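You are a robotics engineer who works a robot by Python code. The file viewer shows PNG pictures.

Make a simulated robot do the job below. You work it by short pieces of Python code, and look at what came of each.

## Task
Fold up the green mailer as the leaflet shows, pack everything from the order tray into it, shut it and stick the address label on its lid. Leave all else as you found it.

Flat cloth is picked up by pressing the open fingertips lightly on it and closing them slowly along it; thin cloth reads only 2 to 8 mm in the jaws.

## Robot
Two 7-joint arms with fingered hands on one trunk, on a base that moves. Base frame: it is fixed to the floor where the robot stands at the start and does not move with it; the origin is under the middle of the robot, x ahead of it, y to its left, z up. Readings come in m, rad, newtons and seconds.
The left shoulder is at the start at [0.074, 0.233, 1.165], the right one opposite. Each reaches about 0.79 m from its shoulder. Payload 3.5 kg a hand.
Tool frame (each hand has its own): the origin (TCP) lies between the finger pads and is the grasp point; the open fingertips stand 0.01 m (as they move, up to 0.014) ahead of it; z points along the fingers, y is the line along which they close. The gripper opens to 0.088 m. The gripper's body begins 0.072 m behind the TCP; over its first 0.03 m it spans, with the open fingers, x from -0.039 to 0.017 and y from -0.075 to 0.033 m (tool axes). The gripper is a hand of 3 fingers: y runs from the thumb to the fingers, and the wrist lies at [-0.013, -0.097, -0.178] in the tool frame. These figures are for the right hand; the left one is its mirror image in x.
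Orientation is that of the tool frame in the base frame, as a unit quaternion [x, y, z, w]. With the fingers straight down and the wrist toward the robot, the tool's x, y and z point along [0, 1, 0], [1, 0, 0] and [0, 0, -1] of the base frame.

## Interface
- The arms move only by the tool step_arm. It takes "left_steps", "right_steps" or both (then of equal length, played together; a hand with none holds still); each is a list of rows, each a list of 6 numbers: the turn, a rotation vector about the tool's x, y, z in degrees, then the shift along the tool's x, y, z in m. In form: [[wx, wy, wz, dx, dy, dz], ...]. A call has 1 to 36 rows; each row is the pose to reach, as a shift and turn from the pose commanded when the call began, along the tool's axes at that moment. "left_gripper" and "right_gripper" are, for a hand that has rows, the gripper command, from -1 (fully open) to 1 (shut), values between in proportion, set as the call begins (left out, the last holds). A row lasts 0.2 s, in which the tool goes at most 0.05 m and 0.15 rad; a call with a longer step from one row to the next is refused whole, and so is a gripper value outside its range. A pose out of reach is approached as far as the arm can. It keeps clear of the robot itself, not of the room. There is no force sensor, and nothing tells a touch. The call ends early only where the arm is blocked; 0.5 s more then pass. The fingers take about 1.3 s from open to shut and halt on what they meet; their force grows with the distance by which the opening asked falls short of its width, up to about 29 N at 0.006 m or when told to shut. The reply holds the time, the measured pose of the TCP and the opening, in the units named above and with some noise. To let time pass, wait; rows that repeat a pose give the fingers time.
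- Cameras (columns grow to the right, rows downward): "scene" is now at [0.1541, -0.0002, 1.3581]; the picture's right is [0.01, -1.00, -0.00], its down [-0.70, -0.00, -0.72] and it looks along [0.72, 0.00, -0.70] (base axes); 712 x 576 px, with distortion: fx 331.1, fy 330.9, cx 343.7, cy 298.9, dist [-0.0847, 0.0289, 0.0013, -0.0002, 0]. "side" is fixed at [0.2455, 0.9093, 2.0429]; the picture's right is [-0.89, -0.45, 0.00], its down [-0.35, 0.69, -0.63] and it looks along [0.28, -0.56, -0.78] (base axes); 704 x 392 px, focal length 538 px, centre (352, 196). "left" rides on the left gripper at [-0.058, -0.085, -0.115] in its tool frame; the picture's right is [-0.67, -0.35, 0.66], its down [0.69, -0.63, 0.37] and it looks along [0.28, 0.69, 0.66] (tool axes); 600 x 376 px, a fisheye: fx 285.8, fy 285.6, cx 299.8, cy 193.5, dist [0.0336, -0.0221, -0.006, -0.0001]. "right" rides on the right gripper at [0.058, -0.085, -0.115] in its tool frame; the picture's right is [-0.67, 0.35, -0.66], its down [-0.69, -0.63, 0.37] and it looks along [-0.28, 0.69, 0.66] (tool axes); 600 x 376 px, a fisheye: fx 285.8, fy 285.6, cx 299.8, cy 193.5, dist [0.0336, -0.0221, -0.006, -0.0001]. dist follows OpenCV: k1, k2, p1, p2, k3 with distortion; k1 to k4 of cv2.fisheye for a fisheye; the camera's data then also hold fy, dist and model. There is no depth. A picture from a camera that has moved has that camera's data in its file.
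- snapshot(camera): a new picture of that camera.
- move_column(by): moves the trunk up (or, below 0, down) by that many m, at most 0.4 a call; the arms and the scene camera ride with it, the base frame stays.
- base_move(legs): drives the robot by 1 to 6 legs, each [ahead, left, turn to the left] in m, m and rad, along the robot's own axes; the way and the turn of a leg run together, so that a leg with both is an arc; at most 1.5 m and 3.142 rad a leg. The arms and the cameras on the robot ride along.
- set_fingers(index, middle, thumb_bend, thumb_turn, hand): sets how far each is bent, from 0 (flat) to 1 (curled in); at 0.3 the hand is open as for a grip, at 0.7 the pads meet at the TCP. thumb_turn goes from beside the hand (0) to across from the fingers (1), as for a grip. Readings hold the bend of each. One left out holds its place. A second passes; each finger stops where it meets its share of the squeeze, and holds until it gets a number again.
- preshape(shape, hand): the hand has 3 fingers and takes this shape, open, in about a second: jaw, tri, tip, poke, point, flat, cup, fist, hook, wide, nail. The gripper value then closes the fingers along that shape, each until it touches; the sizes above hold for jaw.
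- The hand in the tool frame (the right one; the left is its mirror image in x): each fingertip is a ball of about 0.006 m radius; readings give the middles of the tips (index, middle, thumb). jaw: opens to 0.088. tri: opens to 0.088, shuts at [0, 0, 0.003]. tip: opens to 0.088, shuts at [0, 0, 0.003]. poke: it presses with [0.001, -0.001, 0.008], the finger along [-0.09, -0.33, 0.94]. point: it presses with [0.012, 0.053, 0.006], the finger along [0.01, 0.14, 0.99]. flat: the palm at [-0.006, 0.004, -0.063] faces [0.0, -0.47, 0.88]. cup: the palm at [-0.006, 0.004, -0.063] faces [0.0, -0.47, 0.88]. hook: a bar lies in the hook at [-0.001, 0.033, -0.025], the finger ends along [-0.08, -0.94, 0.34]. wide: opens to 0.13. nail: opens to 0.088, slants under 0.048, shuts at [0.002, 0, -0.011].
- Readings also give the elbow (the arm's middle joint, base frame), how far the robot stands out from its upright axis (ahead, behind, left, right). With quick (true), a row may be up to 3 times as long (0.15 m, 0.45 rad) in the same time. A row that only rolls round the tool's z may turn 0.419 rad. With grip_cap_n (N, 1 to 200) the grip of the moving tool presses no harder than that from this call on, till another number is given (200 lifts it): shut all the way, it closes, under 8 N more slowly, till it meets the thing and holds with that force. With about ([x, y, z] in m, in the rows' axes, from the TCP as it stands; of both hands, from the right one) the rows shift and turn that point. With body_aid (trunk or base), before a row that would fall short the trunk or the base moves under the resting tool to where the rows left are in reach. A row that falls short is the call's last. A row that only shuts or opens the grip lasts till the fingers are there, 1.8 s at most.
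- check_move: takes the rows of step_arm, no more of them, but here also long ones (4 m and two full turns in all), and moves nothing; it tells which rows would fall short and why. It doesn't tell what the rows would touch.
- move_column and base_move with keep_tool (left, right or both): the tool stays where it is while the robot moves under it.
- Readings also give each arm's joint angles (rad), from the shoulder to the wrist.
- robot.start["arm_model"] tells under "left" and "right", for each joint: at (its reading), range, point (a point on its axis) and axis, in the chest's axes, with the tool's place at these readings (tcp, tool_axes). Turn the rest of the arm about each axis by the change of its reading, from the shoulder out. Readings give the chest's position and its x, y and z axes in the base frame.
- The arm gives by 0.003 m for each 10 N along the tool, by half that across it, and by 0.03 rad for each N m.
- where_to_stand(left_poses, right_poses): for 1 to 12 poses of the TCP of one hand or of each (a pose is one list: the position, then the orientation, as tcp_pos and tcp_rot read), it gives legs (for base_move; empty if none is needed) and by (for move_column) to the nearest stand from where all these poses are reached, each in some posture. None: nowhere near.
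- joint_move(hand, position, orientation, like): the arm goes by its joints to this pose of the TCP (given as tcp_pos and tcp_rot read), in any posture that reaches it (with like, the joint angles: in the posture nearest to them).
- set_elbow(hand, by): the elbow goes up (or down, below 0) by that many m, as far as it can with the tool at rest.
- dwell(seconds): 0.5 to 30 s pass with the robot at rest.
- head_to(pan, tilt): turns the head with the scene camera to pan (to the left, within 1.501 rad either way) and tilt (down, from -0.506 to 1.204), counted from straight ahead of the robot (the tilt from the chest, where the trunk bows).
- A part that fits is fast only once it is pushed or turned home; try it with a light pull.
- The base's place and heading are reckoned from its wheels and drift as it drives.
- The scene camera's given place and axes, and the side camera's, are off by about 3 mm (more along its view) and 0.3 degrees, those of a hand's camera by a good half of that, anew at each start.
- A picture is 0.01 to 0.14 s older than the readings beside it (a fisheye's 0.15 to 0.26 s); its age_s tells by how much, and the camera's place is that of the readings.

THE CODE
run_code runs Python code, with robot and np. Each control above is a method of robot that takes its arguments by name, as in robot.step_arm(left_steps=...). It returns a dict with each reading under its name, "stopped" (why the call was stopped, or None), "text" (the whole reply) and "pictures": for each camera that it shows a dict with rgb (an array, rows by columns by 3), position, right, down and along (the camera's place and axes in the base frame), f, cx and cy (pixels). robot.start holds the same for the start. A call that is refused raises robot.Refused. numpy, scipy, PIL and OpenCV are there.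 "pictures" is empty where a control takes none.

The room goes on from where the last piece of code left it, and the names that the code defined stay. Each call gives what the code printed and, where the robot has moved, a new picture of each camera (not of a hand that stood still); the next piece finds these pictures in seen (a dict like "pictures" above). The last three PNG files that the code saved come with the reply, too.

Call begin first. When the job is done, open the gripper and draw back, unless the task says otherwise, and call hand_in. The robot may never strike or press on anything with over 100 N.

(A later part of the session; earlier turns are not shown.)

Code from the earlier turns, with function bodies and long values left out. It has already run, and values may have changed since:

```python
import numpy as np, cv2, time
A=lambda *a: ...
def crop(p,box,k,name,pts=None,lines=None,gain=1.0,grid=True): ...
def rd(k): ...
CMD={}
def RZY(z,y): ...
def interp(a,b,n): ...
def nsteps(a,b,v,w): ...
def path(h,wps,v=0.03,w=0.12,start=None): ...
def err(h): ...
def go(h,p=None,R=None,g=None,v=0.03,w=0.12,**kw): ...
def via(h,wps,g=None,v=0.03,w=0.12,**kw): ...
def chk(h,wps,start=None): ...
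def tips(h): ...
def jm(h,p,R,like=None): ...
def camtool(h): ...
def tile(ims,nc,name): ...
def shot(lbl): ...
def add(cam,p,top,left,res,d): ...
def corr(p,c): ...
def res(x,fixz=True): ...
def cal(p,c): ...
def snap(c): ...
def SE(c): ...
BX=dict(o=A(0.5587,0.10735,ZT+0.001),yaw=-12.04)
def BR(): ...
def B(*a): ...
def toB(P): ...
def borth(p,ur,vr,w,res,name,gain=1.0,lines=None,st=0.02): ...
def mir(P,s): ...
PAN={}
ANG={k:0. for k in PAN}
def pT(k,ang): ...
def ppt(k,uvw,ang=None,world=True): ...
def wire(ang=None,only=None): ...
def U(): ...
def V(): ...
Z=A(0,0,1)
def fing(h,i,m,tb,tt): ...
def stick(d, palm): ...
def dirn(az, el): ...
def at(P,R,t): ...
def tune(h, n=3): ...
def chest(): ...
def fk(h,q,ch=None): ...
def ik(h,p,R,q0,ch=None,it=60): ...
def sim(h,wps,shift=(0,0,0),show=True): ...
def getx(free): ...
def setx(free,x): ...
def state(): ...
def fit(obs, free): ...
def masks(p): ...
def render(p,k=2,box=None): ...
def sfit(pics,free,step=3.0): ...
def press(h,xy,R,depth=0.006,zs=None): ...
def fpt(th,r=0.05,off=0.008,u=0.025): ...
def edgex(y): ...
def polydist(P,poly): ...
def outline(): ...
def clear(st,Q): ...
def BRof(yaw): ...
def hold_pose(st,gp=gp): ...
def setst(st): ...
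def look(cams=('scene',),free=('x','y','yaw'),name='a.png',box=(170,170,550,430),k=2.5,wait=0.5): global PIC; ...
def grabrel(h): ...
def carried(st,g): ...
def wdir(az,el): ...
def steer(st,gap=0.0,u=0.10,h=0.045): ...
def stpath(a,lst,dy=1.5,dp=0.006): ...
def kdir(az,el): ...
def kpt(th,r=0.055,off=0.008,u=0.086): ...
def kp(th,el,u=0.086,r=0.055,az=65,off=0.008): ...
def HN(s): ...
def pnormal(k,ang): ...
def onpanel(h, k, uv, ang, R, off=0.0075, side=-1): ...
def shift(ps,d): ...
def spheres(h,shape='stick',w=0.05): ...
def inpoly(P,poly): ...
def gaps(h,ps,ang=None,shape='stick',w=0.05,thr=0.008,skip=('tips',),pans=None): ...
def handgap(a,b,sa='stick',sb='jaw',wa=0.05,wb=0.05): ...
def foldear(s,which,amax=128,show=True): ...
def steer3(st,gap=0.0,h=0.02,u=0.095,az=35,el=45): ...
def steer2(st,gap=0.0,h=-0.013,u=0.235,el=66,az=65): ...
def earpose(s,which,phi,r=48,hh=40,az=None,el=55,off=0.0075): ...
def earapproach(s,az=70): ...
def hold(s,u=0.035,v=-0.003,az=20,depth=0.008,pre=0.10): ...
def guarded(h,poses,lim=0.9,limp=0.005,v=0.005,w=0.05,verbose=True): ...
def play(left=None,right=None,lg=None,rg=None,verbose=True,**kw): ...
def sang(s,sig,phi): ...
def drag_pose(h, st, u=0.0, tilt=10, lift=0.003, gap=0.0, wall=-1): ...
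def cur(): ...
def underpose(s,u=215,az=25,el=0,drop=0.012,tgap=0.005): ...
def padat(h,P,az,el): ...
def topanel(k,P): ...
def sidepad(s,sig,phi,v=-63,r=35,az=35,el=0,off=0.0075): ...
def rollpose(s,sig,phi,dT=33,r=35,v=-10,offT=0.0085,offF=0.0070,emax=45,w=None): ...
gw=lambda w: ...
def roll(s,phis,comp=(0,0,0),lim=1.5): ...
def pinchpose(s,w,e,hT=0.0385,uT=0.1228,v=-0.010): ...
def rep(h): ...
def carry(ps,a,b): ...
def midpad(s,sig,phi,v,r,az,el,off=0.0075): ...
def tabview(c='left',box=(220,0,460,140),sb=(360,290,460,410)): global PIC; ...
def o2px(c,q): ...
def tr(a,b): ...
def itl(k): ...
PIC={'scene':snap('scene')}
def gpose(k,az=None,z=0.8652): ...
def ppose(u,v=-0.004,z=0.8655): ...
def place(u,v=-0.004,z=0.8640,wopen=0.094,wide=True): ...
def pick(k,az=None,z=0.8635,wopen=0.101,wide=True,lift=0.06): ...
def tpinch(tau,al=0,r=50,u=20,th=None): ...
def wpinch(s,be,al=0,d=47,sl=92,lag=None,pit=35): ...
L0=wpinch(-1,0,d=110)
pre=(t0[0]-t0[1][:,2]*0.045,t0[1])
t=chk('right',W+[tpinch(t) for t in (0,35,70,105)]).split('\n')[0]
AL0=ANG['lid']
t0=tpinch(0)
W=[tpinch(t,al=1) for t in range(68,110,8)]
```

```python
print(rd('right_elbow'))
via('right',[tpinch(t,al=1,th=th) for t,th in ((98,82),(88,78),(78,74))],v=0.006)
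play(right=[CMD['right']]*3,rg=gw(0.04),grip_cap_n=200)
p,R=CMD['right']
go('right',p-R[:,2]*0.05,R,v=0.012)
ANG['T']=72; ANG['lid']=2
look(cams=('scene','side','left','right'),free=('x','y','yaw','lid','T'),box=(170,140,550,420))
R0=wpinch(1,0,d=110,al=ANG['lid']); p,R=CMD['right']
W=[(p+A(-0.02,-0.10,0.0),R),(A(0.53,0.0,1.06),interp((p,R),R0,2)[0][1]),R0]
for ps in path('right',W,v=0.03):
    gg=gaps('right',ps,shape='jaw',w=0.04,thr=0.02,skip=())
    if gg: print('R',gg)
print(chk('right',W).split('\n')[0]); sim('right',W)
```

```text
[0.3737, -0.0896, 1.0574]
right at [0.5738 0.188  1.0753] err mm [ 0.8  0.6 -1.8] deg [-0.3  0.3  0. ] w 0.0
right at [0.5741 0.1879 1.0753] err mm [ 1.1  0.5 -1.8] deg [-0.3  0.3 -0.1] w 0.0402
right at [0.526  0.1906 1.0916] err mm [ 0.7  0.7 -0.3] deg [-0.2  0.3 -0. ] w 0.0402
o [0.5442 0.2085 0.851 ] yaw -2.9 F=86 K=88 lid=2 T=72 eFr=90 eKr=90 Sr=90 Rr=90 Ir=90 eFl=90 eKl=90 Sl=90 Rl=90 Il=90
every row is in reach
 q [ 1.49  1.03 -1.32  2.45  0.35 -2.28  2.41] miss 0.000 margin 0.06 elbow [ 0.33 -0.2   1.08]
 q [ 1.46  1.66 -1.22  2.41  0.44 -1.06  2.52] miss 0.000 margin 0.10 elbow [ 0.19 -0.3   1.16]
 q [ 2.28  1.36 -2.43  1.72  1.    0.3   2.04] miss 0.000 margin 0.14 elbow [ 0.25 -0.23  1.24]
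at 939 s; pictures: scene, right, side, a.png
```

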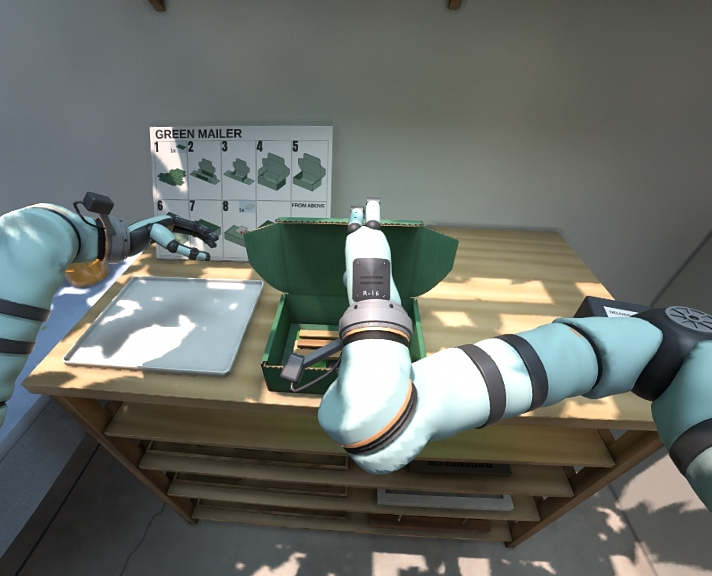

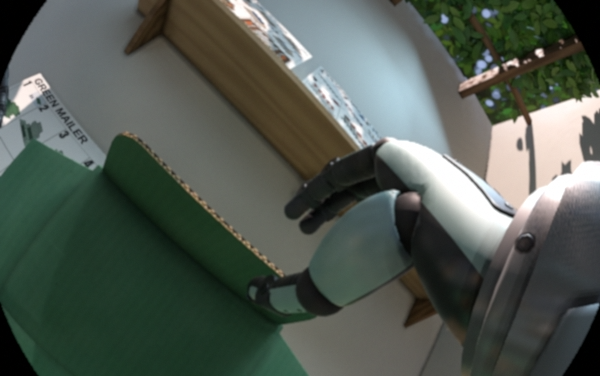

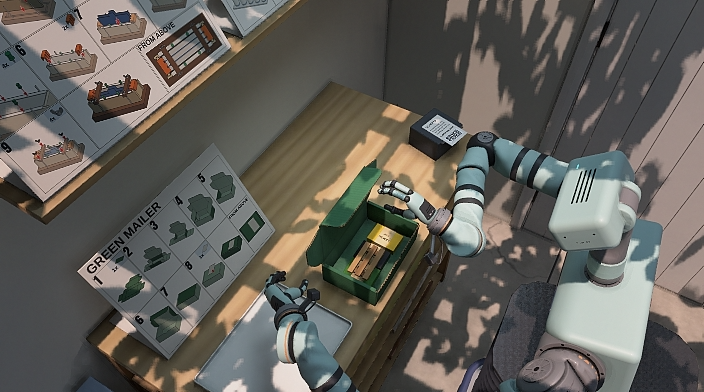

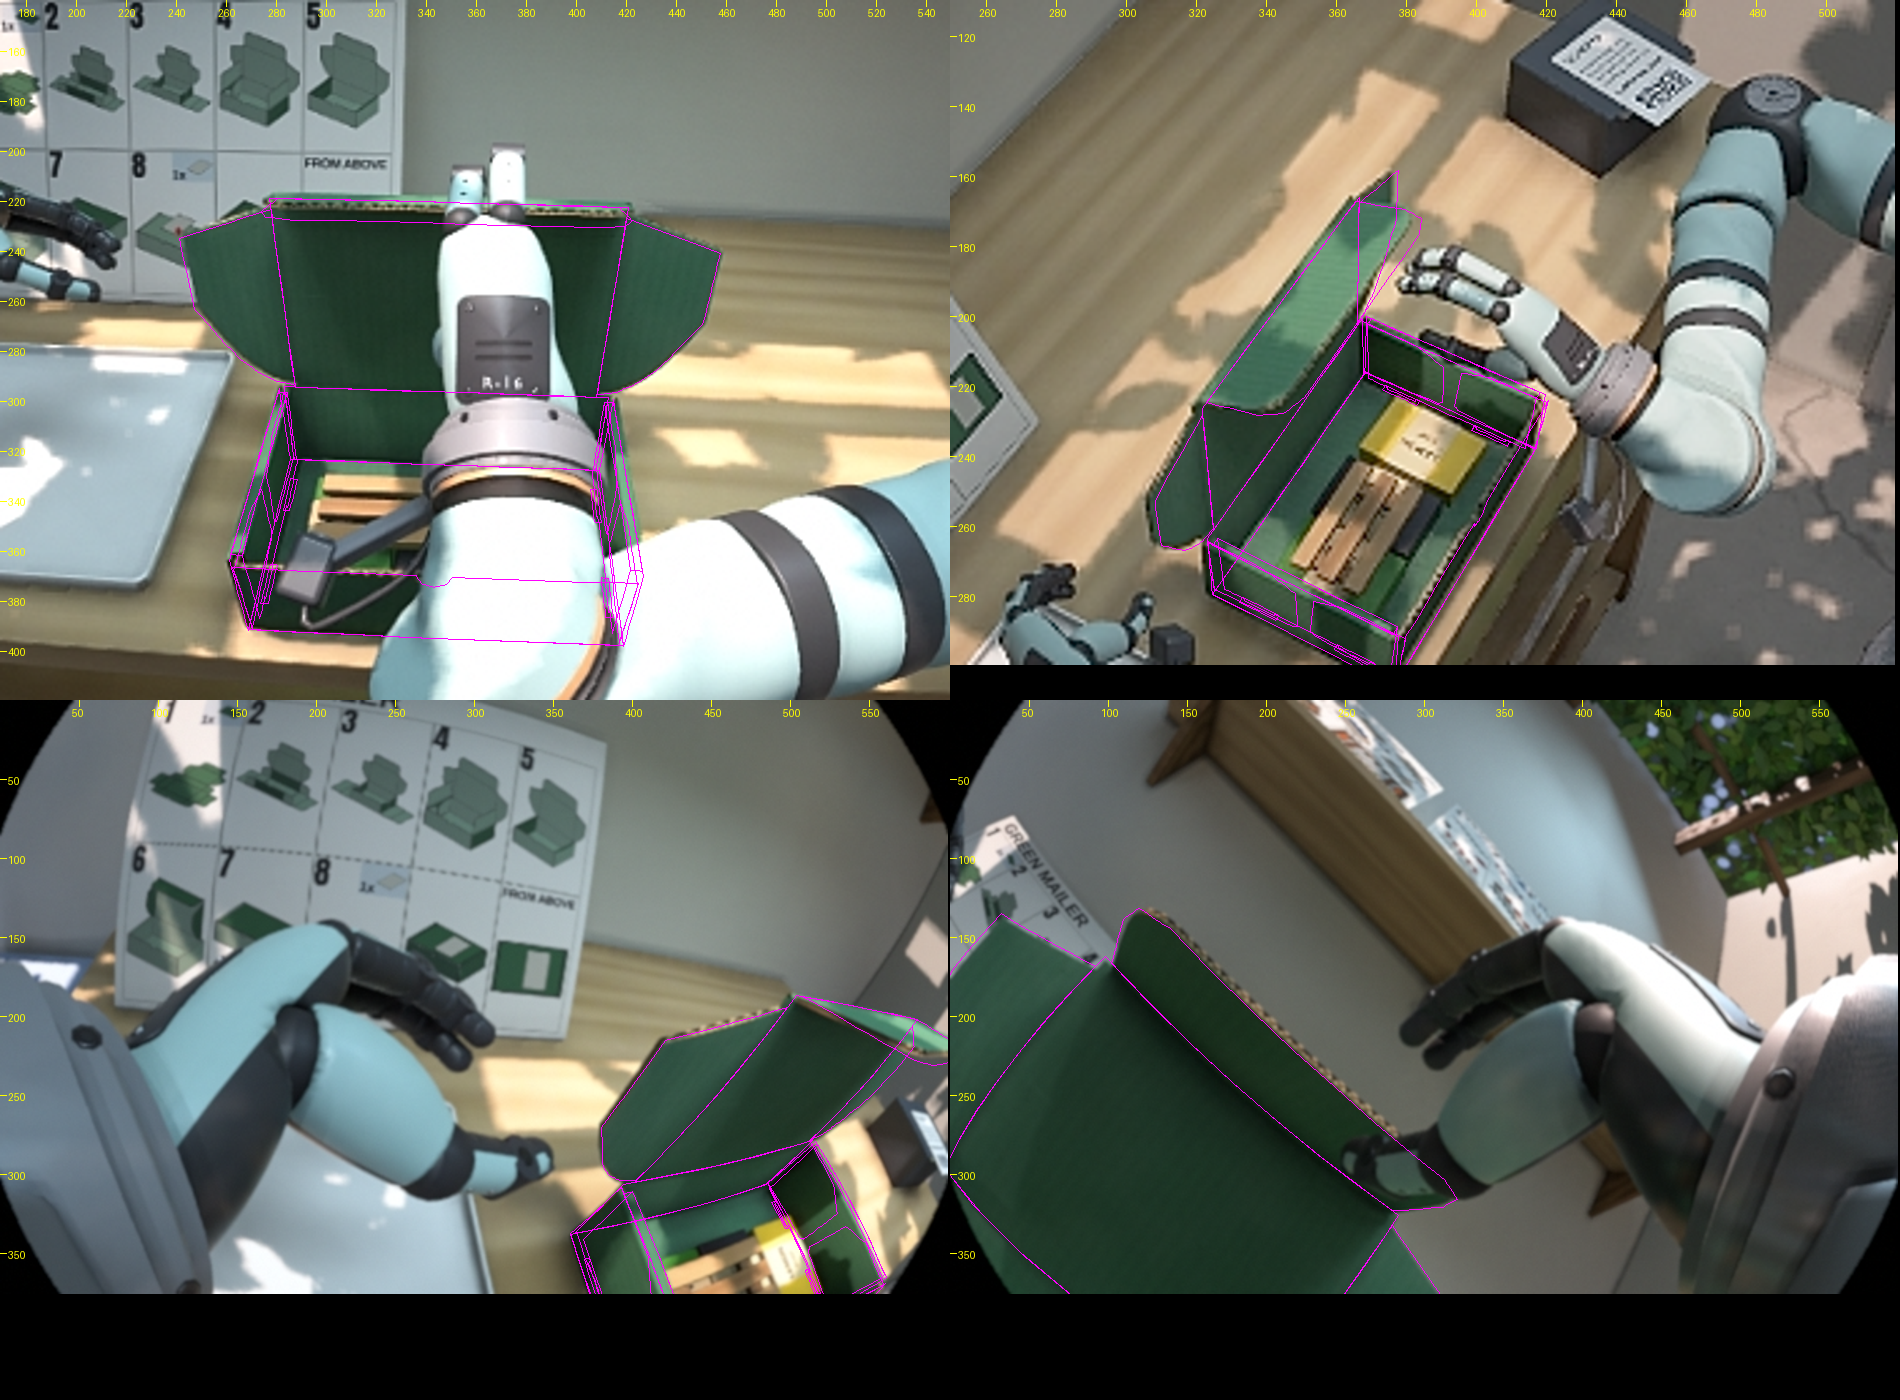

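```python
ANG['T']=68
Ra=RZY(-Z+0.5*V()-0.2*U(),wdir(10,0))
W=[(A(0.51,0.14,1.07),Ra),(A(0.55,0.02,1.04),interp((p,Ra),R0,2)[0][1]),R0]
bad=False
for ps in path('right',W,v=0.03):
    gg=gaps('right',ps,shape='jaw',w=0.04,thr=0.015,skip=())
    if gg: print('R',gg); bad=True
t=chk('right',W).split('\n')[0]; print(t); sim('right',W+[wpinch(1,45),wpinch(1,88,lag=28)])
if 'every' in t and not bad:
    via('right',W,v=0.03,w=0.12); print(rd('right_joint angles'),rd('right_elbow'))
    look(cams=('scene','side','left','right'),free=('x','y','yaw','lid'),box=(170,140,550,420))
```

```text
R ['fing/T 14']
R ['fing/T 11']
every row is in reach
 q [ 1.57  1.03 -0.9   2.28  1.26 -1.83  1.98] miss 0.000 margin 0.24 elbow [ 0.33 -0.19  1.11]
 q [ 1.07  1.41 -0.57  2.11  1.32 -0.99  1.62] miss 0.000 margin 0.41 elbow [ 0.22 -0.29  1.09]
 q [ 0.97  1.29 -0.56  1.71  1.79 -0.7   1.25] miss 0.000 margin 0.80 elbow [ 0.23 -0.28  1.05]
 q [ 1.12  1.09 -0.69  2.15  0.94 -1.52  2.78] miss 0.000 margin 0.22 elbow [ 0.28 -0.24  1.03]
 q [ 0.97  0.32 -0.39  2.12  0.67 -2.38  2.85] miss 0.000 margin 0.15 elbow [ 0.3  -0.06  0.89]
at 939 s; pictures: scene, side
```

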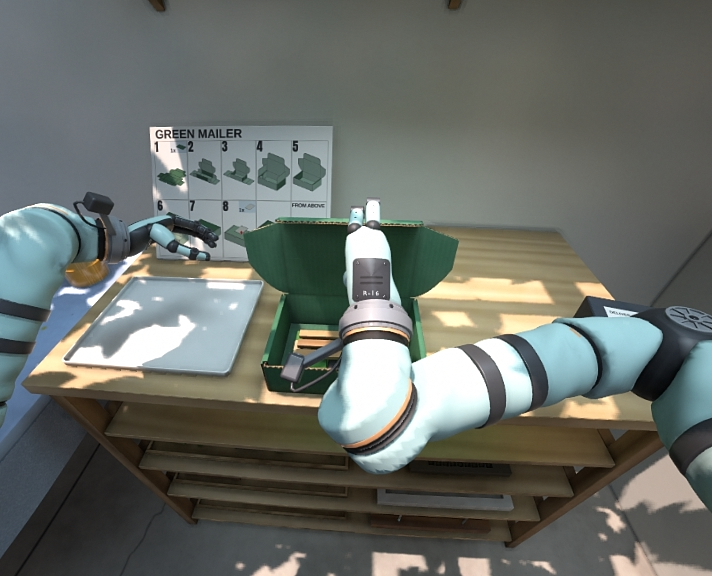

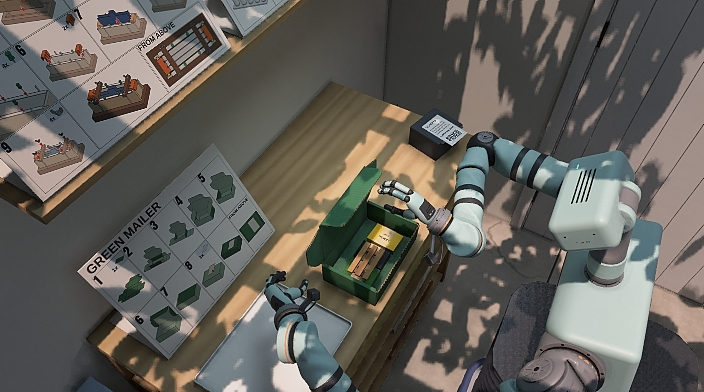

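```python
W=[(A(0.495,0.12,1.075),Ra),(A(0.54,0.01,1.04),interp((p,Ra),R0,2)[0][1]),R0]
for ps in path('right',W,v=0.03):
    gg=gaps('right',ps,shape='jaw',w=0.04,thr=0.015,skip=())
    if gg: print('R',gg)
via('right',W,v=0.03,w=0.12); print(rd('right_joint angles'),rd('right_elbow'))
look(cams=('scene','side','left','right'),free=('x','y','yaw','lid'),box=(170,140,550,420))
AL0=ANG['lid']
def wp(s,be,al=None): return wpinch(s,be,al=AL0 if al is None else al,d=46,sl=90,lag=-8+be*34/88,pit=30)
for s in (1,-1):
    h=HN(s); print(h,chk(h,[wp(s,b) for b in range(0,89,11)]).split('\n')[0])
    for b in (44,66,88): print(gaps(h,wp(s,b),{'Wr':b,'Wl':b},'jaw',0.002,0.02,pans=[k for k in PAN if k[0]!='W']))
print(handgap(wp(1,88),wp(-1,88),'jaw','jaw',0.002,0.002))
```

```text
right at [ 0.6117 -0.0121  1.0157] err mm [0.8 0.6 1.8] deg [0.  0.3 0.1] w 0.0402
[0.981, 1.3, -0.571, 1.719, 1.787, -0.693, 1.26] [0.2291, -0.2825, 1.0524]
o [0.5448 0.2082 0.851 ] yaw -2.8 F=86 K=88 lid=1 T=68 eFr=90 eKr=90 Sr=90 Rr=90 Ir=90 eFl=90 eKl=90 Sl=90 Rl=90 Il=90
right every row is in reach
[]
[]
[]
left every row is in reach
[]
[]
[]
cam/cam 73
at 944 s; pictures: scene, right, side, a.png
```

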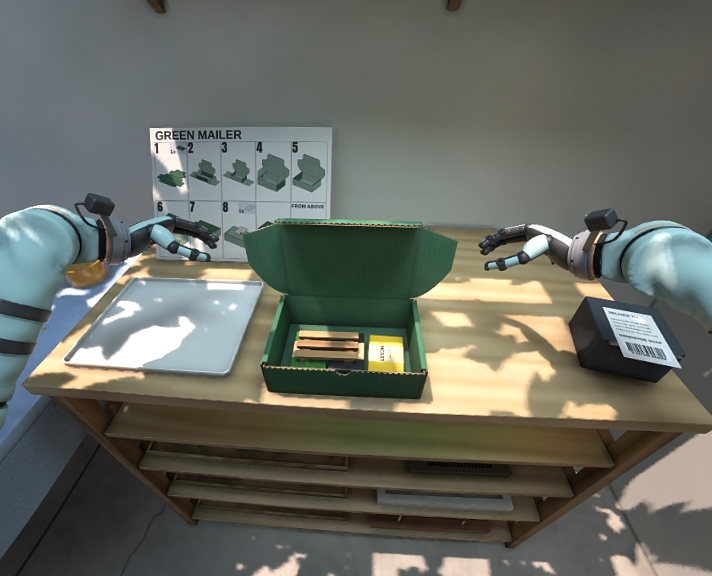

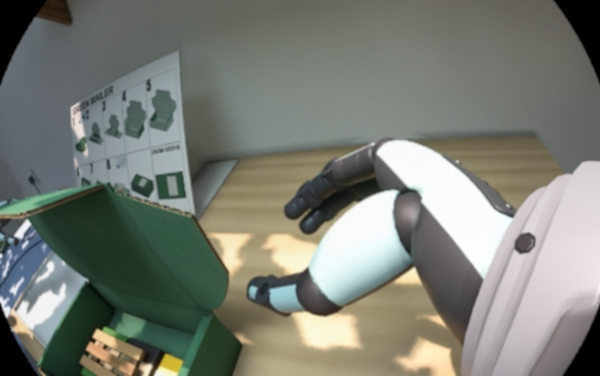

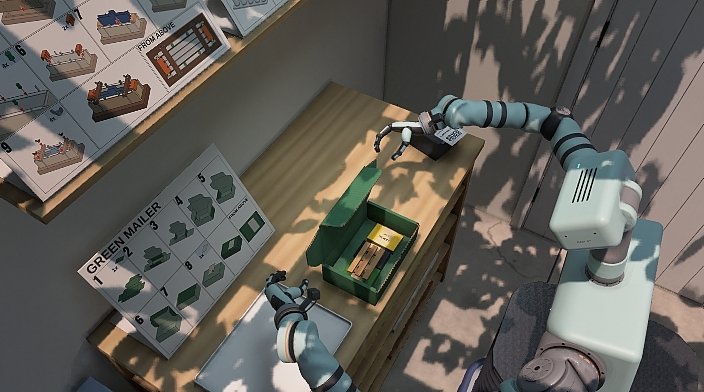

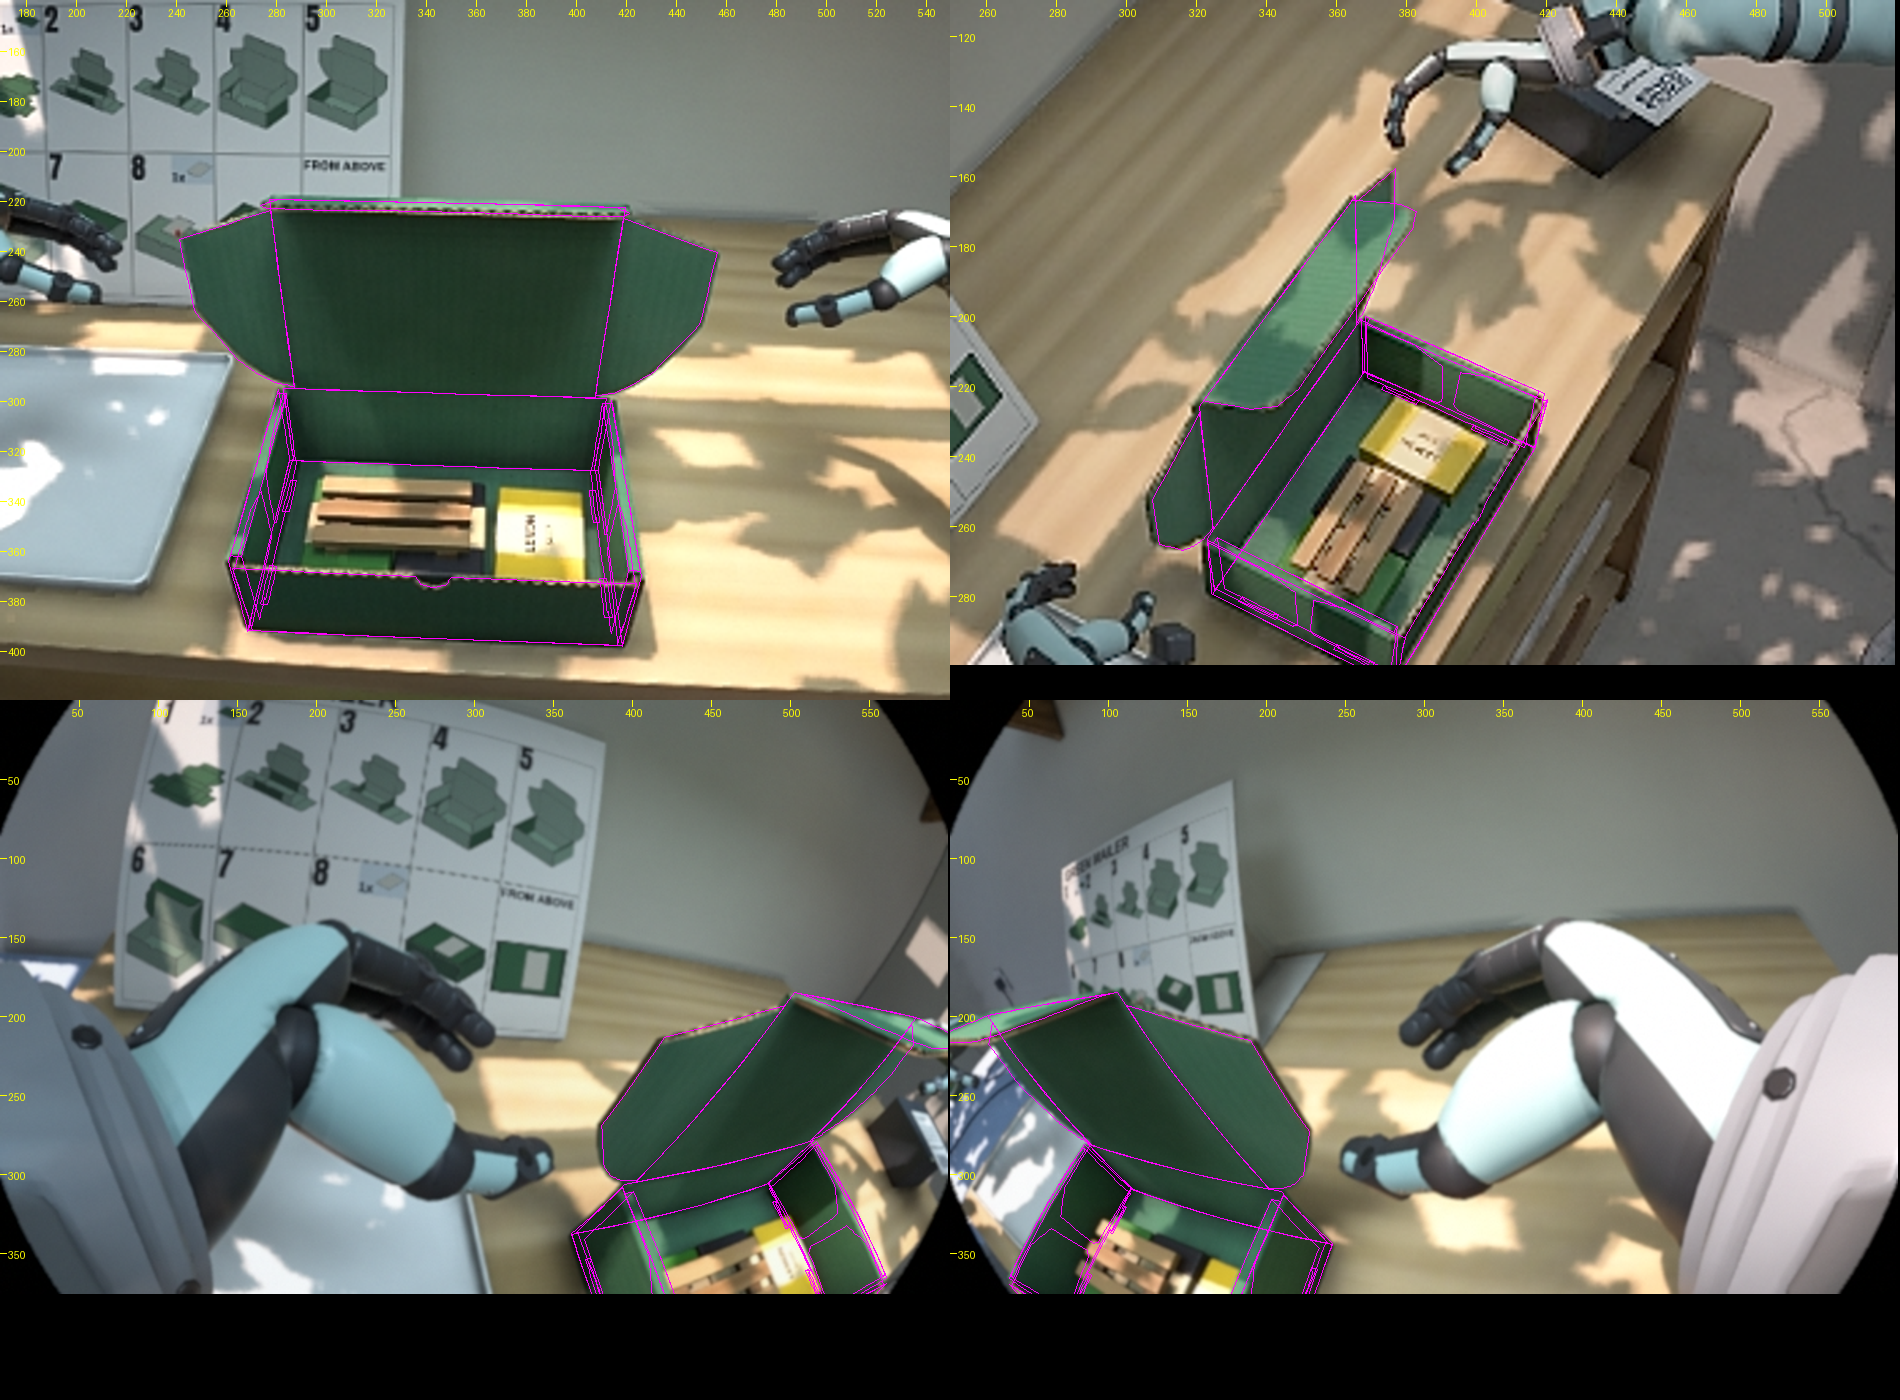

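```python
def both(L,Rr,v=0.005,w=0.05,lg=None,rg=None,verbose=True,**kw):
    cl,cr=CMD['left'],CMD['right']; PL=[];PR=[]
    for a,b in zip(L,Rr):
        n=max(nsteps(cl,a,v,w),nsteps(cr,b,v,w)); PL+=interp(cl,a,n); PR+=interp(cr,b,n); cl,cr=a,b
    return play(left=PL,right=PR,lg=lg,rg=rg,verbose=verbose,**kw)
def guarded2(L,Rr,lim=1.6,limp=0.007,v=0.005,w=0.05):
    for i,(a,b) in enumerate(zip(L,Rr)):
        ok=both([a],[b],v,w,verbose=False); E=[err(h) for h in ('left','right')]
        print(i,*[(e[0]*1000).round(1).tolist()+[round(float(np.linalg.norm(e[1])),1)] for e in E])
        if not ok or any(np.linalg.norm(e[1])>lim or np.linalg.norm(e[0])>limp for e in E): print('GUARD'); return False
    return True
def back(ps,d): return (ps[0]-ps[1][:,2]*d,ps[1])
both([back(wp(-1,0),0.04),wp(-1,0)],[back(wp(1,0),0.04),wp(1,0)],v=0.01)
play(left=[CMD['left']]*3,right=[CMD['right']]*3,lg=1,rg=1,grip_cap_n=10)
bs=list(range(10,51,10))
guarded2([wp(-1,b,AL0-1) for b in bs],[wp(1,b,AL0-1) for b in bs])
ANG.update(Wr=45,Wl=45,lid=3)
look(cams=('scene','side','left','right'),free=('x','y','yaw','lid','Wr','Wl'),box=(170,140,550,420))
```

```text
left at [0.6305 0.3593 1.0124] err mm [-0.6  1.5  0.5] deg [-0.2  0.1  0. ] w 0.0385
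right at [0.6174 0.053  1.0126] err mm [1.1 2.  0.7] deg [ 0. -0. -0.] w 0.0402
left at [0.6304 0.3595 1.012 ] err mm [-0.7  1.7  0.1] deg [-0.   0.1 -0.1] w 0.0001
right at [0.6175 0.0533 1.0123] err mm [1.2 2.3 0.4] deg [ 0. -0. -0.] w 0.0
0 [0.1, 2.2, 0.3, 0.3] [0.8, 0.9, 0.5, 0.3]
1 [0.4, 3.3, -0.3, 0.3] [0.1, 0.8, -0.4, 0.3]
2 [-1.3, 5.8, 1.6, 0.2] [1.5, -1.3, 0.7, 0.5]
3 [0.4, 4.9, 0.1, 0.2] [2.5, -0.2, 0.2, 0.4]
4 [-0.4, 6.1, 0.4, 0.4] [0.4, -0.6, 1.3, 0.4]
o [0.5374 0.2045 0.851 ] yaw -0.6 F=86 K=88 T=68 eFr=90 eKr=90 Sr=90 Rr=90 Ir=90 Wr=50 eFl=90 eKl=90 Sl=90 Rl=90 Il=90 Wl=43
at 954 s; pictures: scene, right, left, side, a.png
```

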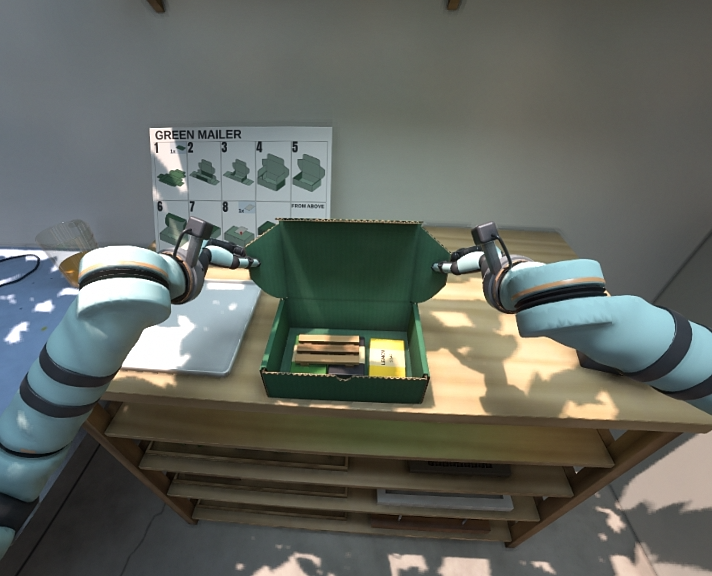

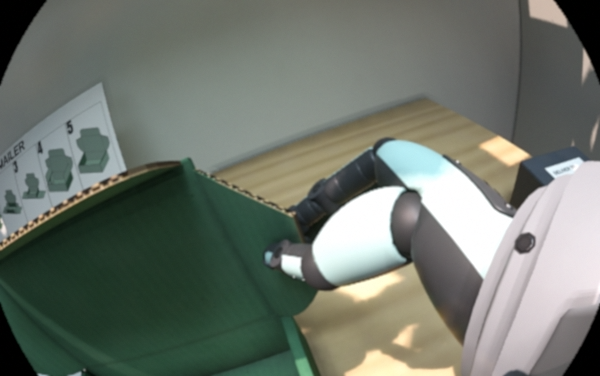

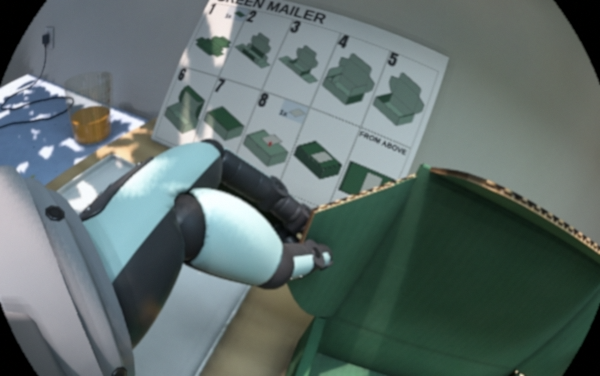

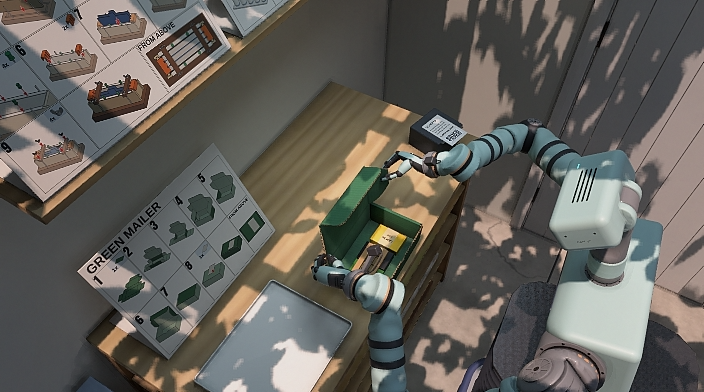

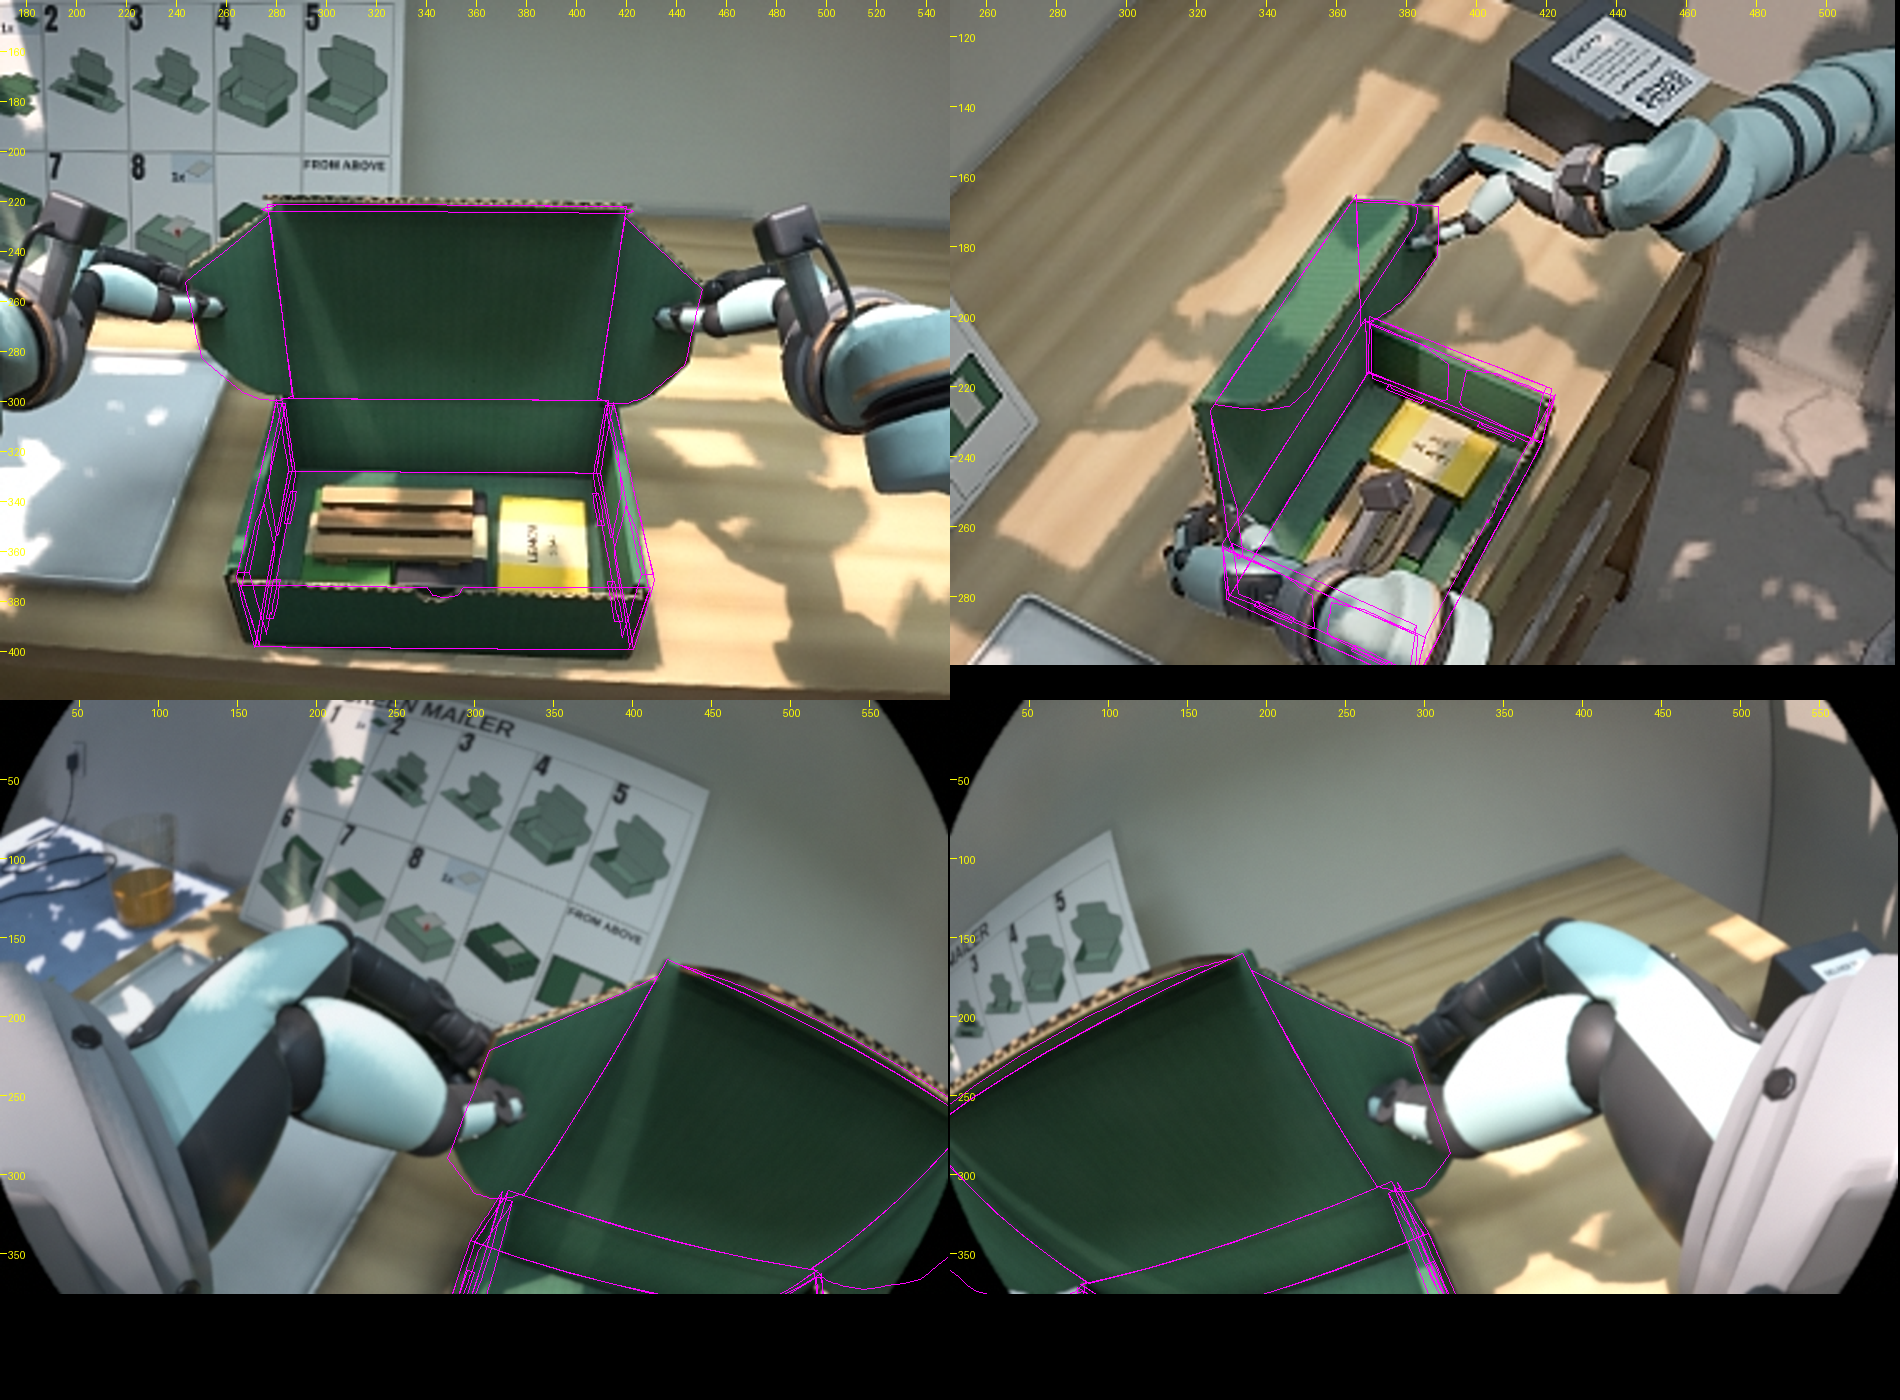

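```python
setst((0.5448,0.2082,-2.8)); ANG.update(lid=AL0)
bs=[58,66,74,82,90]
guarded2([wp(-1,b,AL0-1) for b in bs],[wp(1,b,AL0-1) for b in bs],limp=0.009)
setst((0.537,0.2082,-2.8)); ANG.update(Wr=86,Wl=86,lid=0)
look(cams=('scene','side','left','right'),free=(),box=(170,140,550,420))
print(rd('left_elbow'),rd('right_elbow'))
```

```text
0 [-0.1, 5.5, 1.6, 0.4] [1.2, -0.9, 1.7, 0.4]
1 [-0.8, 4.4, 2.5, 0.4] [1.7, -0.8, 0.4, 0.3]
2 [-0.8, 5.9, 1.1, 0.3] [-0.9, -1.1, 1.5, 0.4]
3 [-0.6, 5.2, 0.9, 0.2] [0.5, -3.3, 1.9, 0.5]
4 [-0.4, 4.5, 0.5, 0.3] [-0.7, -1.4, 1.1, 0.7]
[0.2932, 0.4663, 0.881] [0.3118, -0.0681, 0.9054]
at 959 s; pictures: scene, right, left, side, a.png
```

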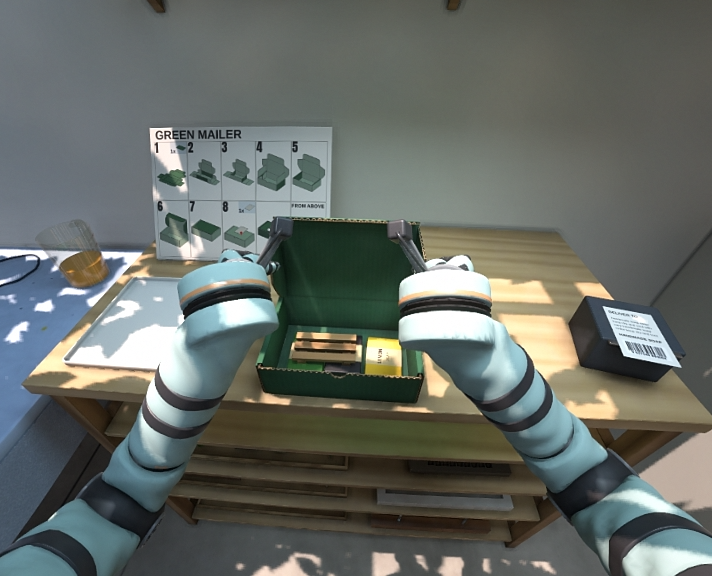

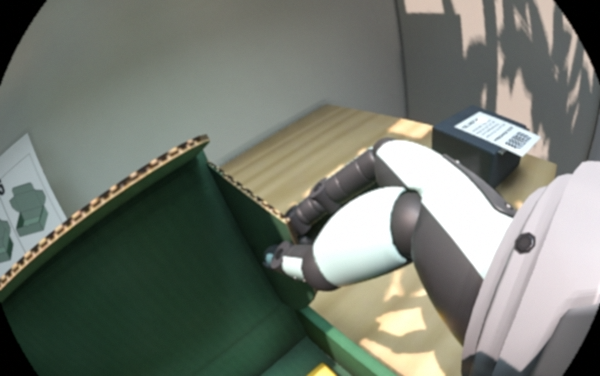

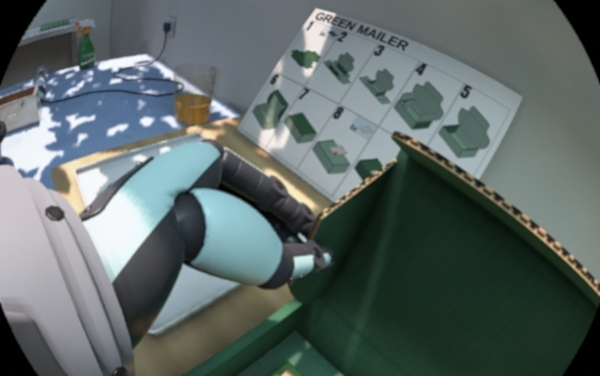

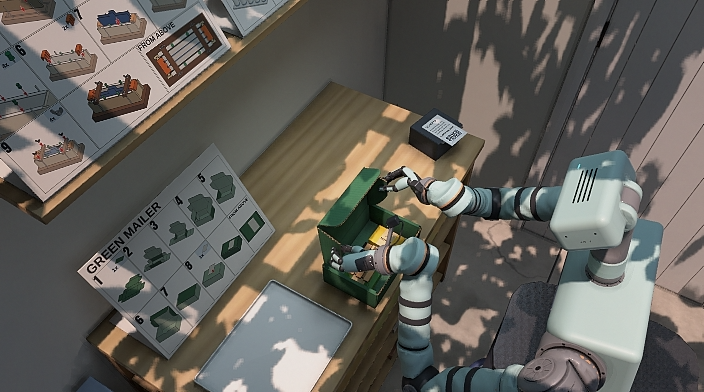

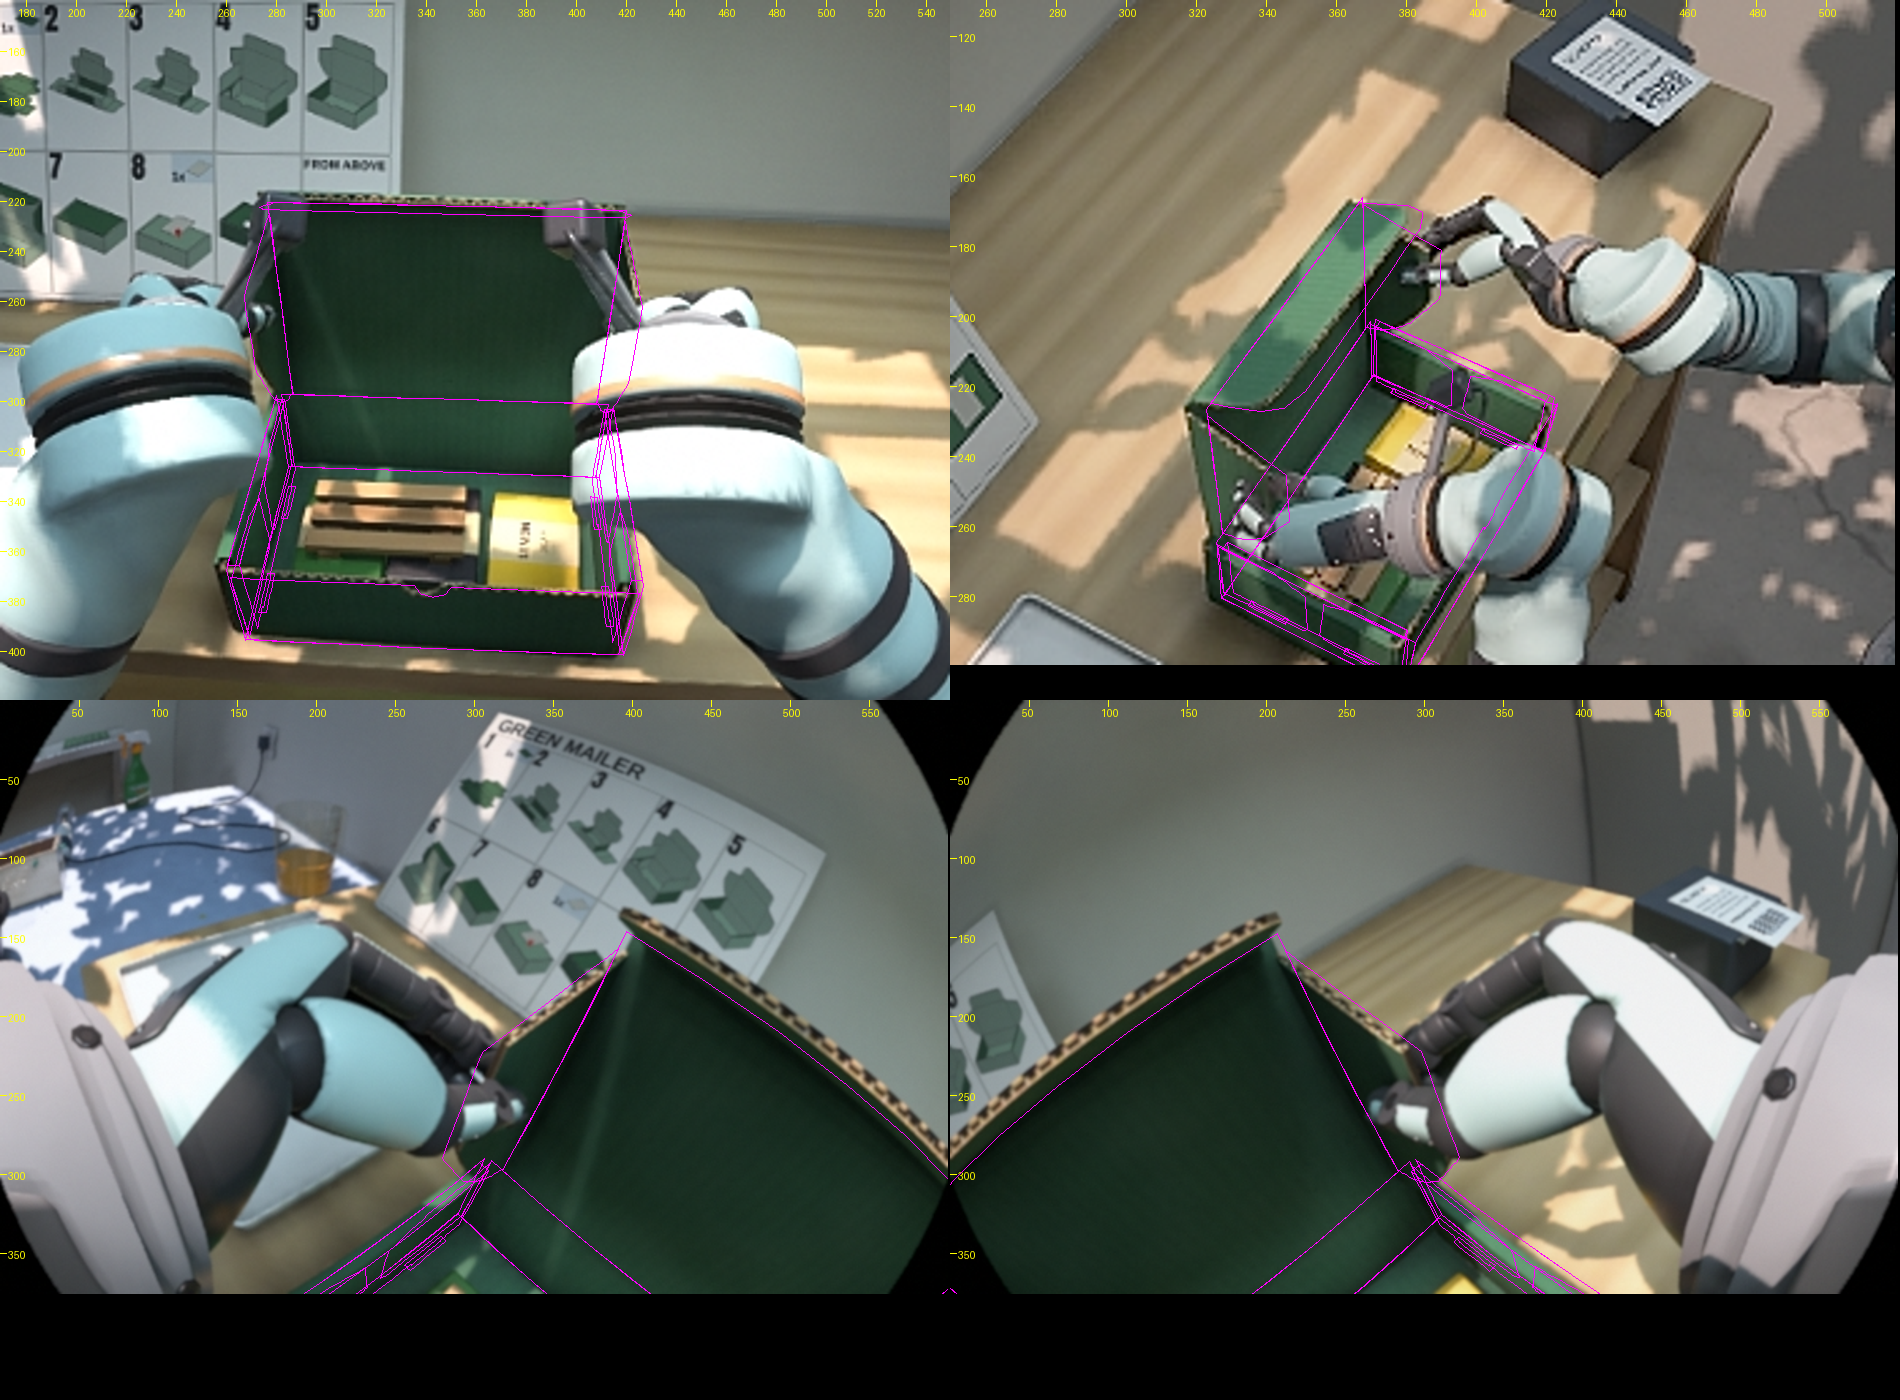

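```python
setst((0.5395,0.214,-4.0)); ANG.update(lid=-2)
p=PIC['scene']
tile([crop(p,(250,350,310,410),12,None,lines=wire(only=['F','Sl','Sr']),gain=1.4),crop(p,(375,350,435,410),12,None,lines=wire(only=['F','Sl','Sr']),gain=1.4),
      crop(PIC['left'],(240,180,400,340),4.5,None,gain=1.8,lines=wire(only=['Wl','Rl','lid'])),crop(PIC['right'],(200,180,360,340),4.5,None,gain=1.8,lines=wire(only=['Wr','Rr','lid']))],2,'a.png')
print(toB(tips('left')),toB(tips('right')))
```

```text
[[-0.1089  0.043   0.1659]
 [-0.11    0.0341  0.1545]
 [-0.0993  0.036   0.1631]] [[0.1147 0.0477 0.1648]
 [0.1165 0.0411 0.1541]
 [0.1056 0.0389 0.1632]]
at 959 s; pictures: a.png
```

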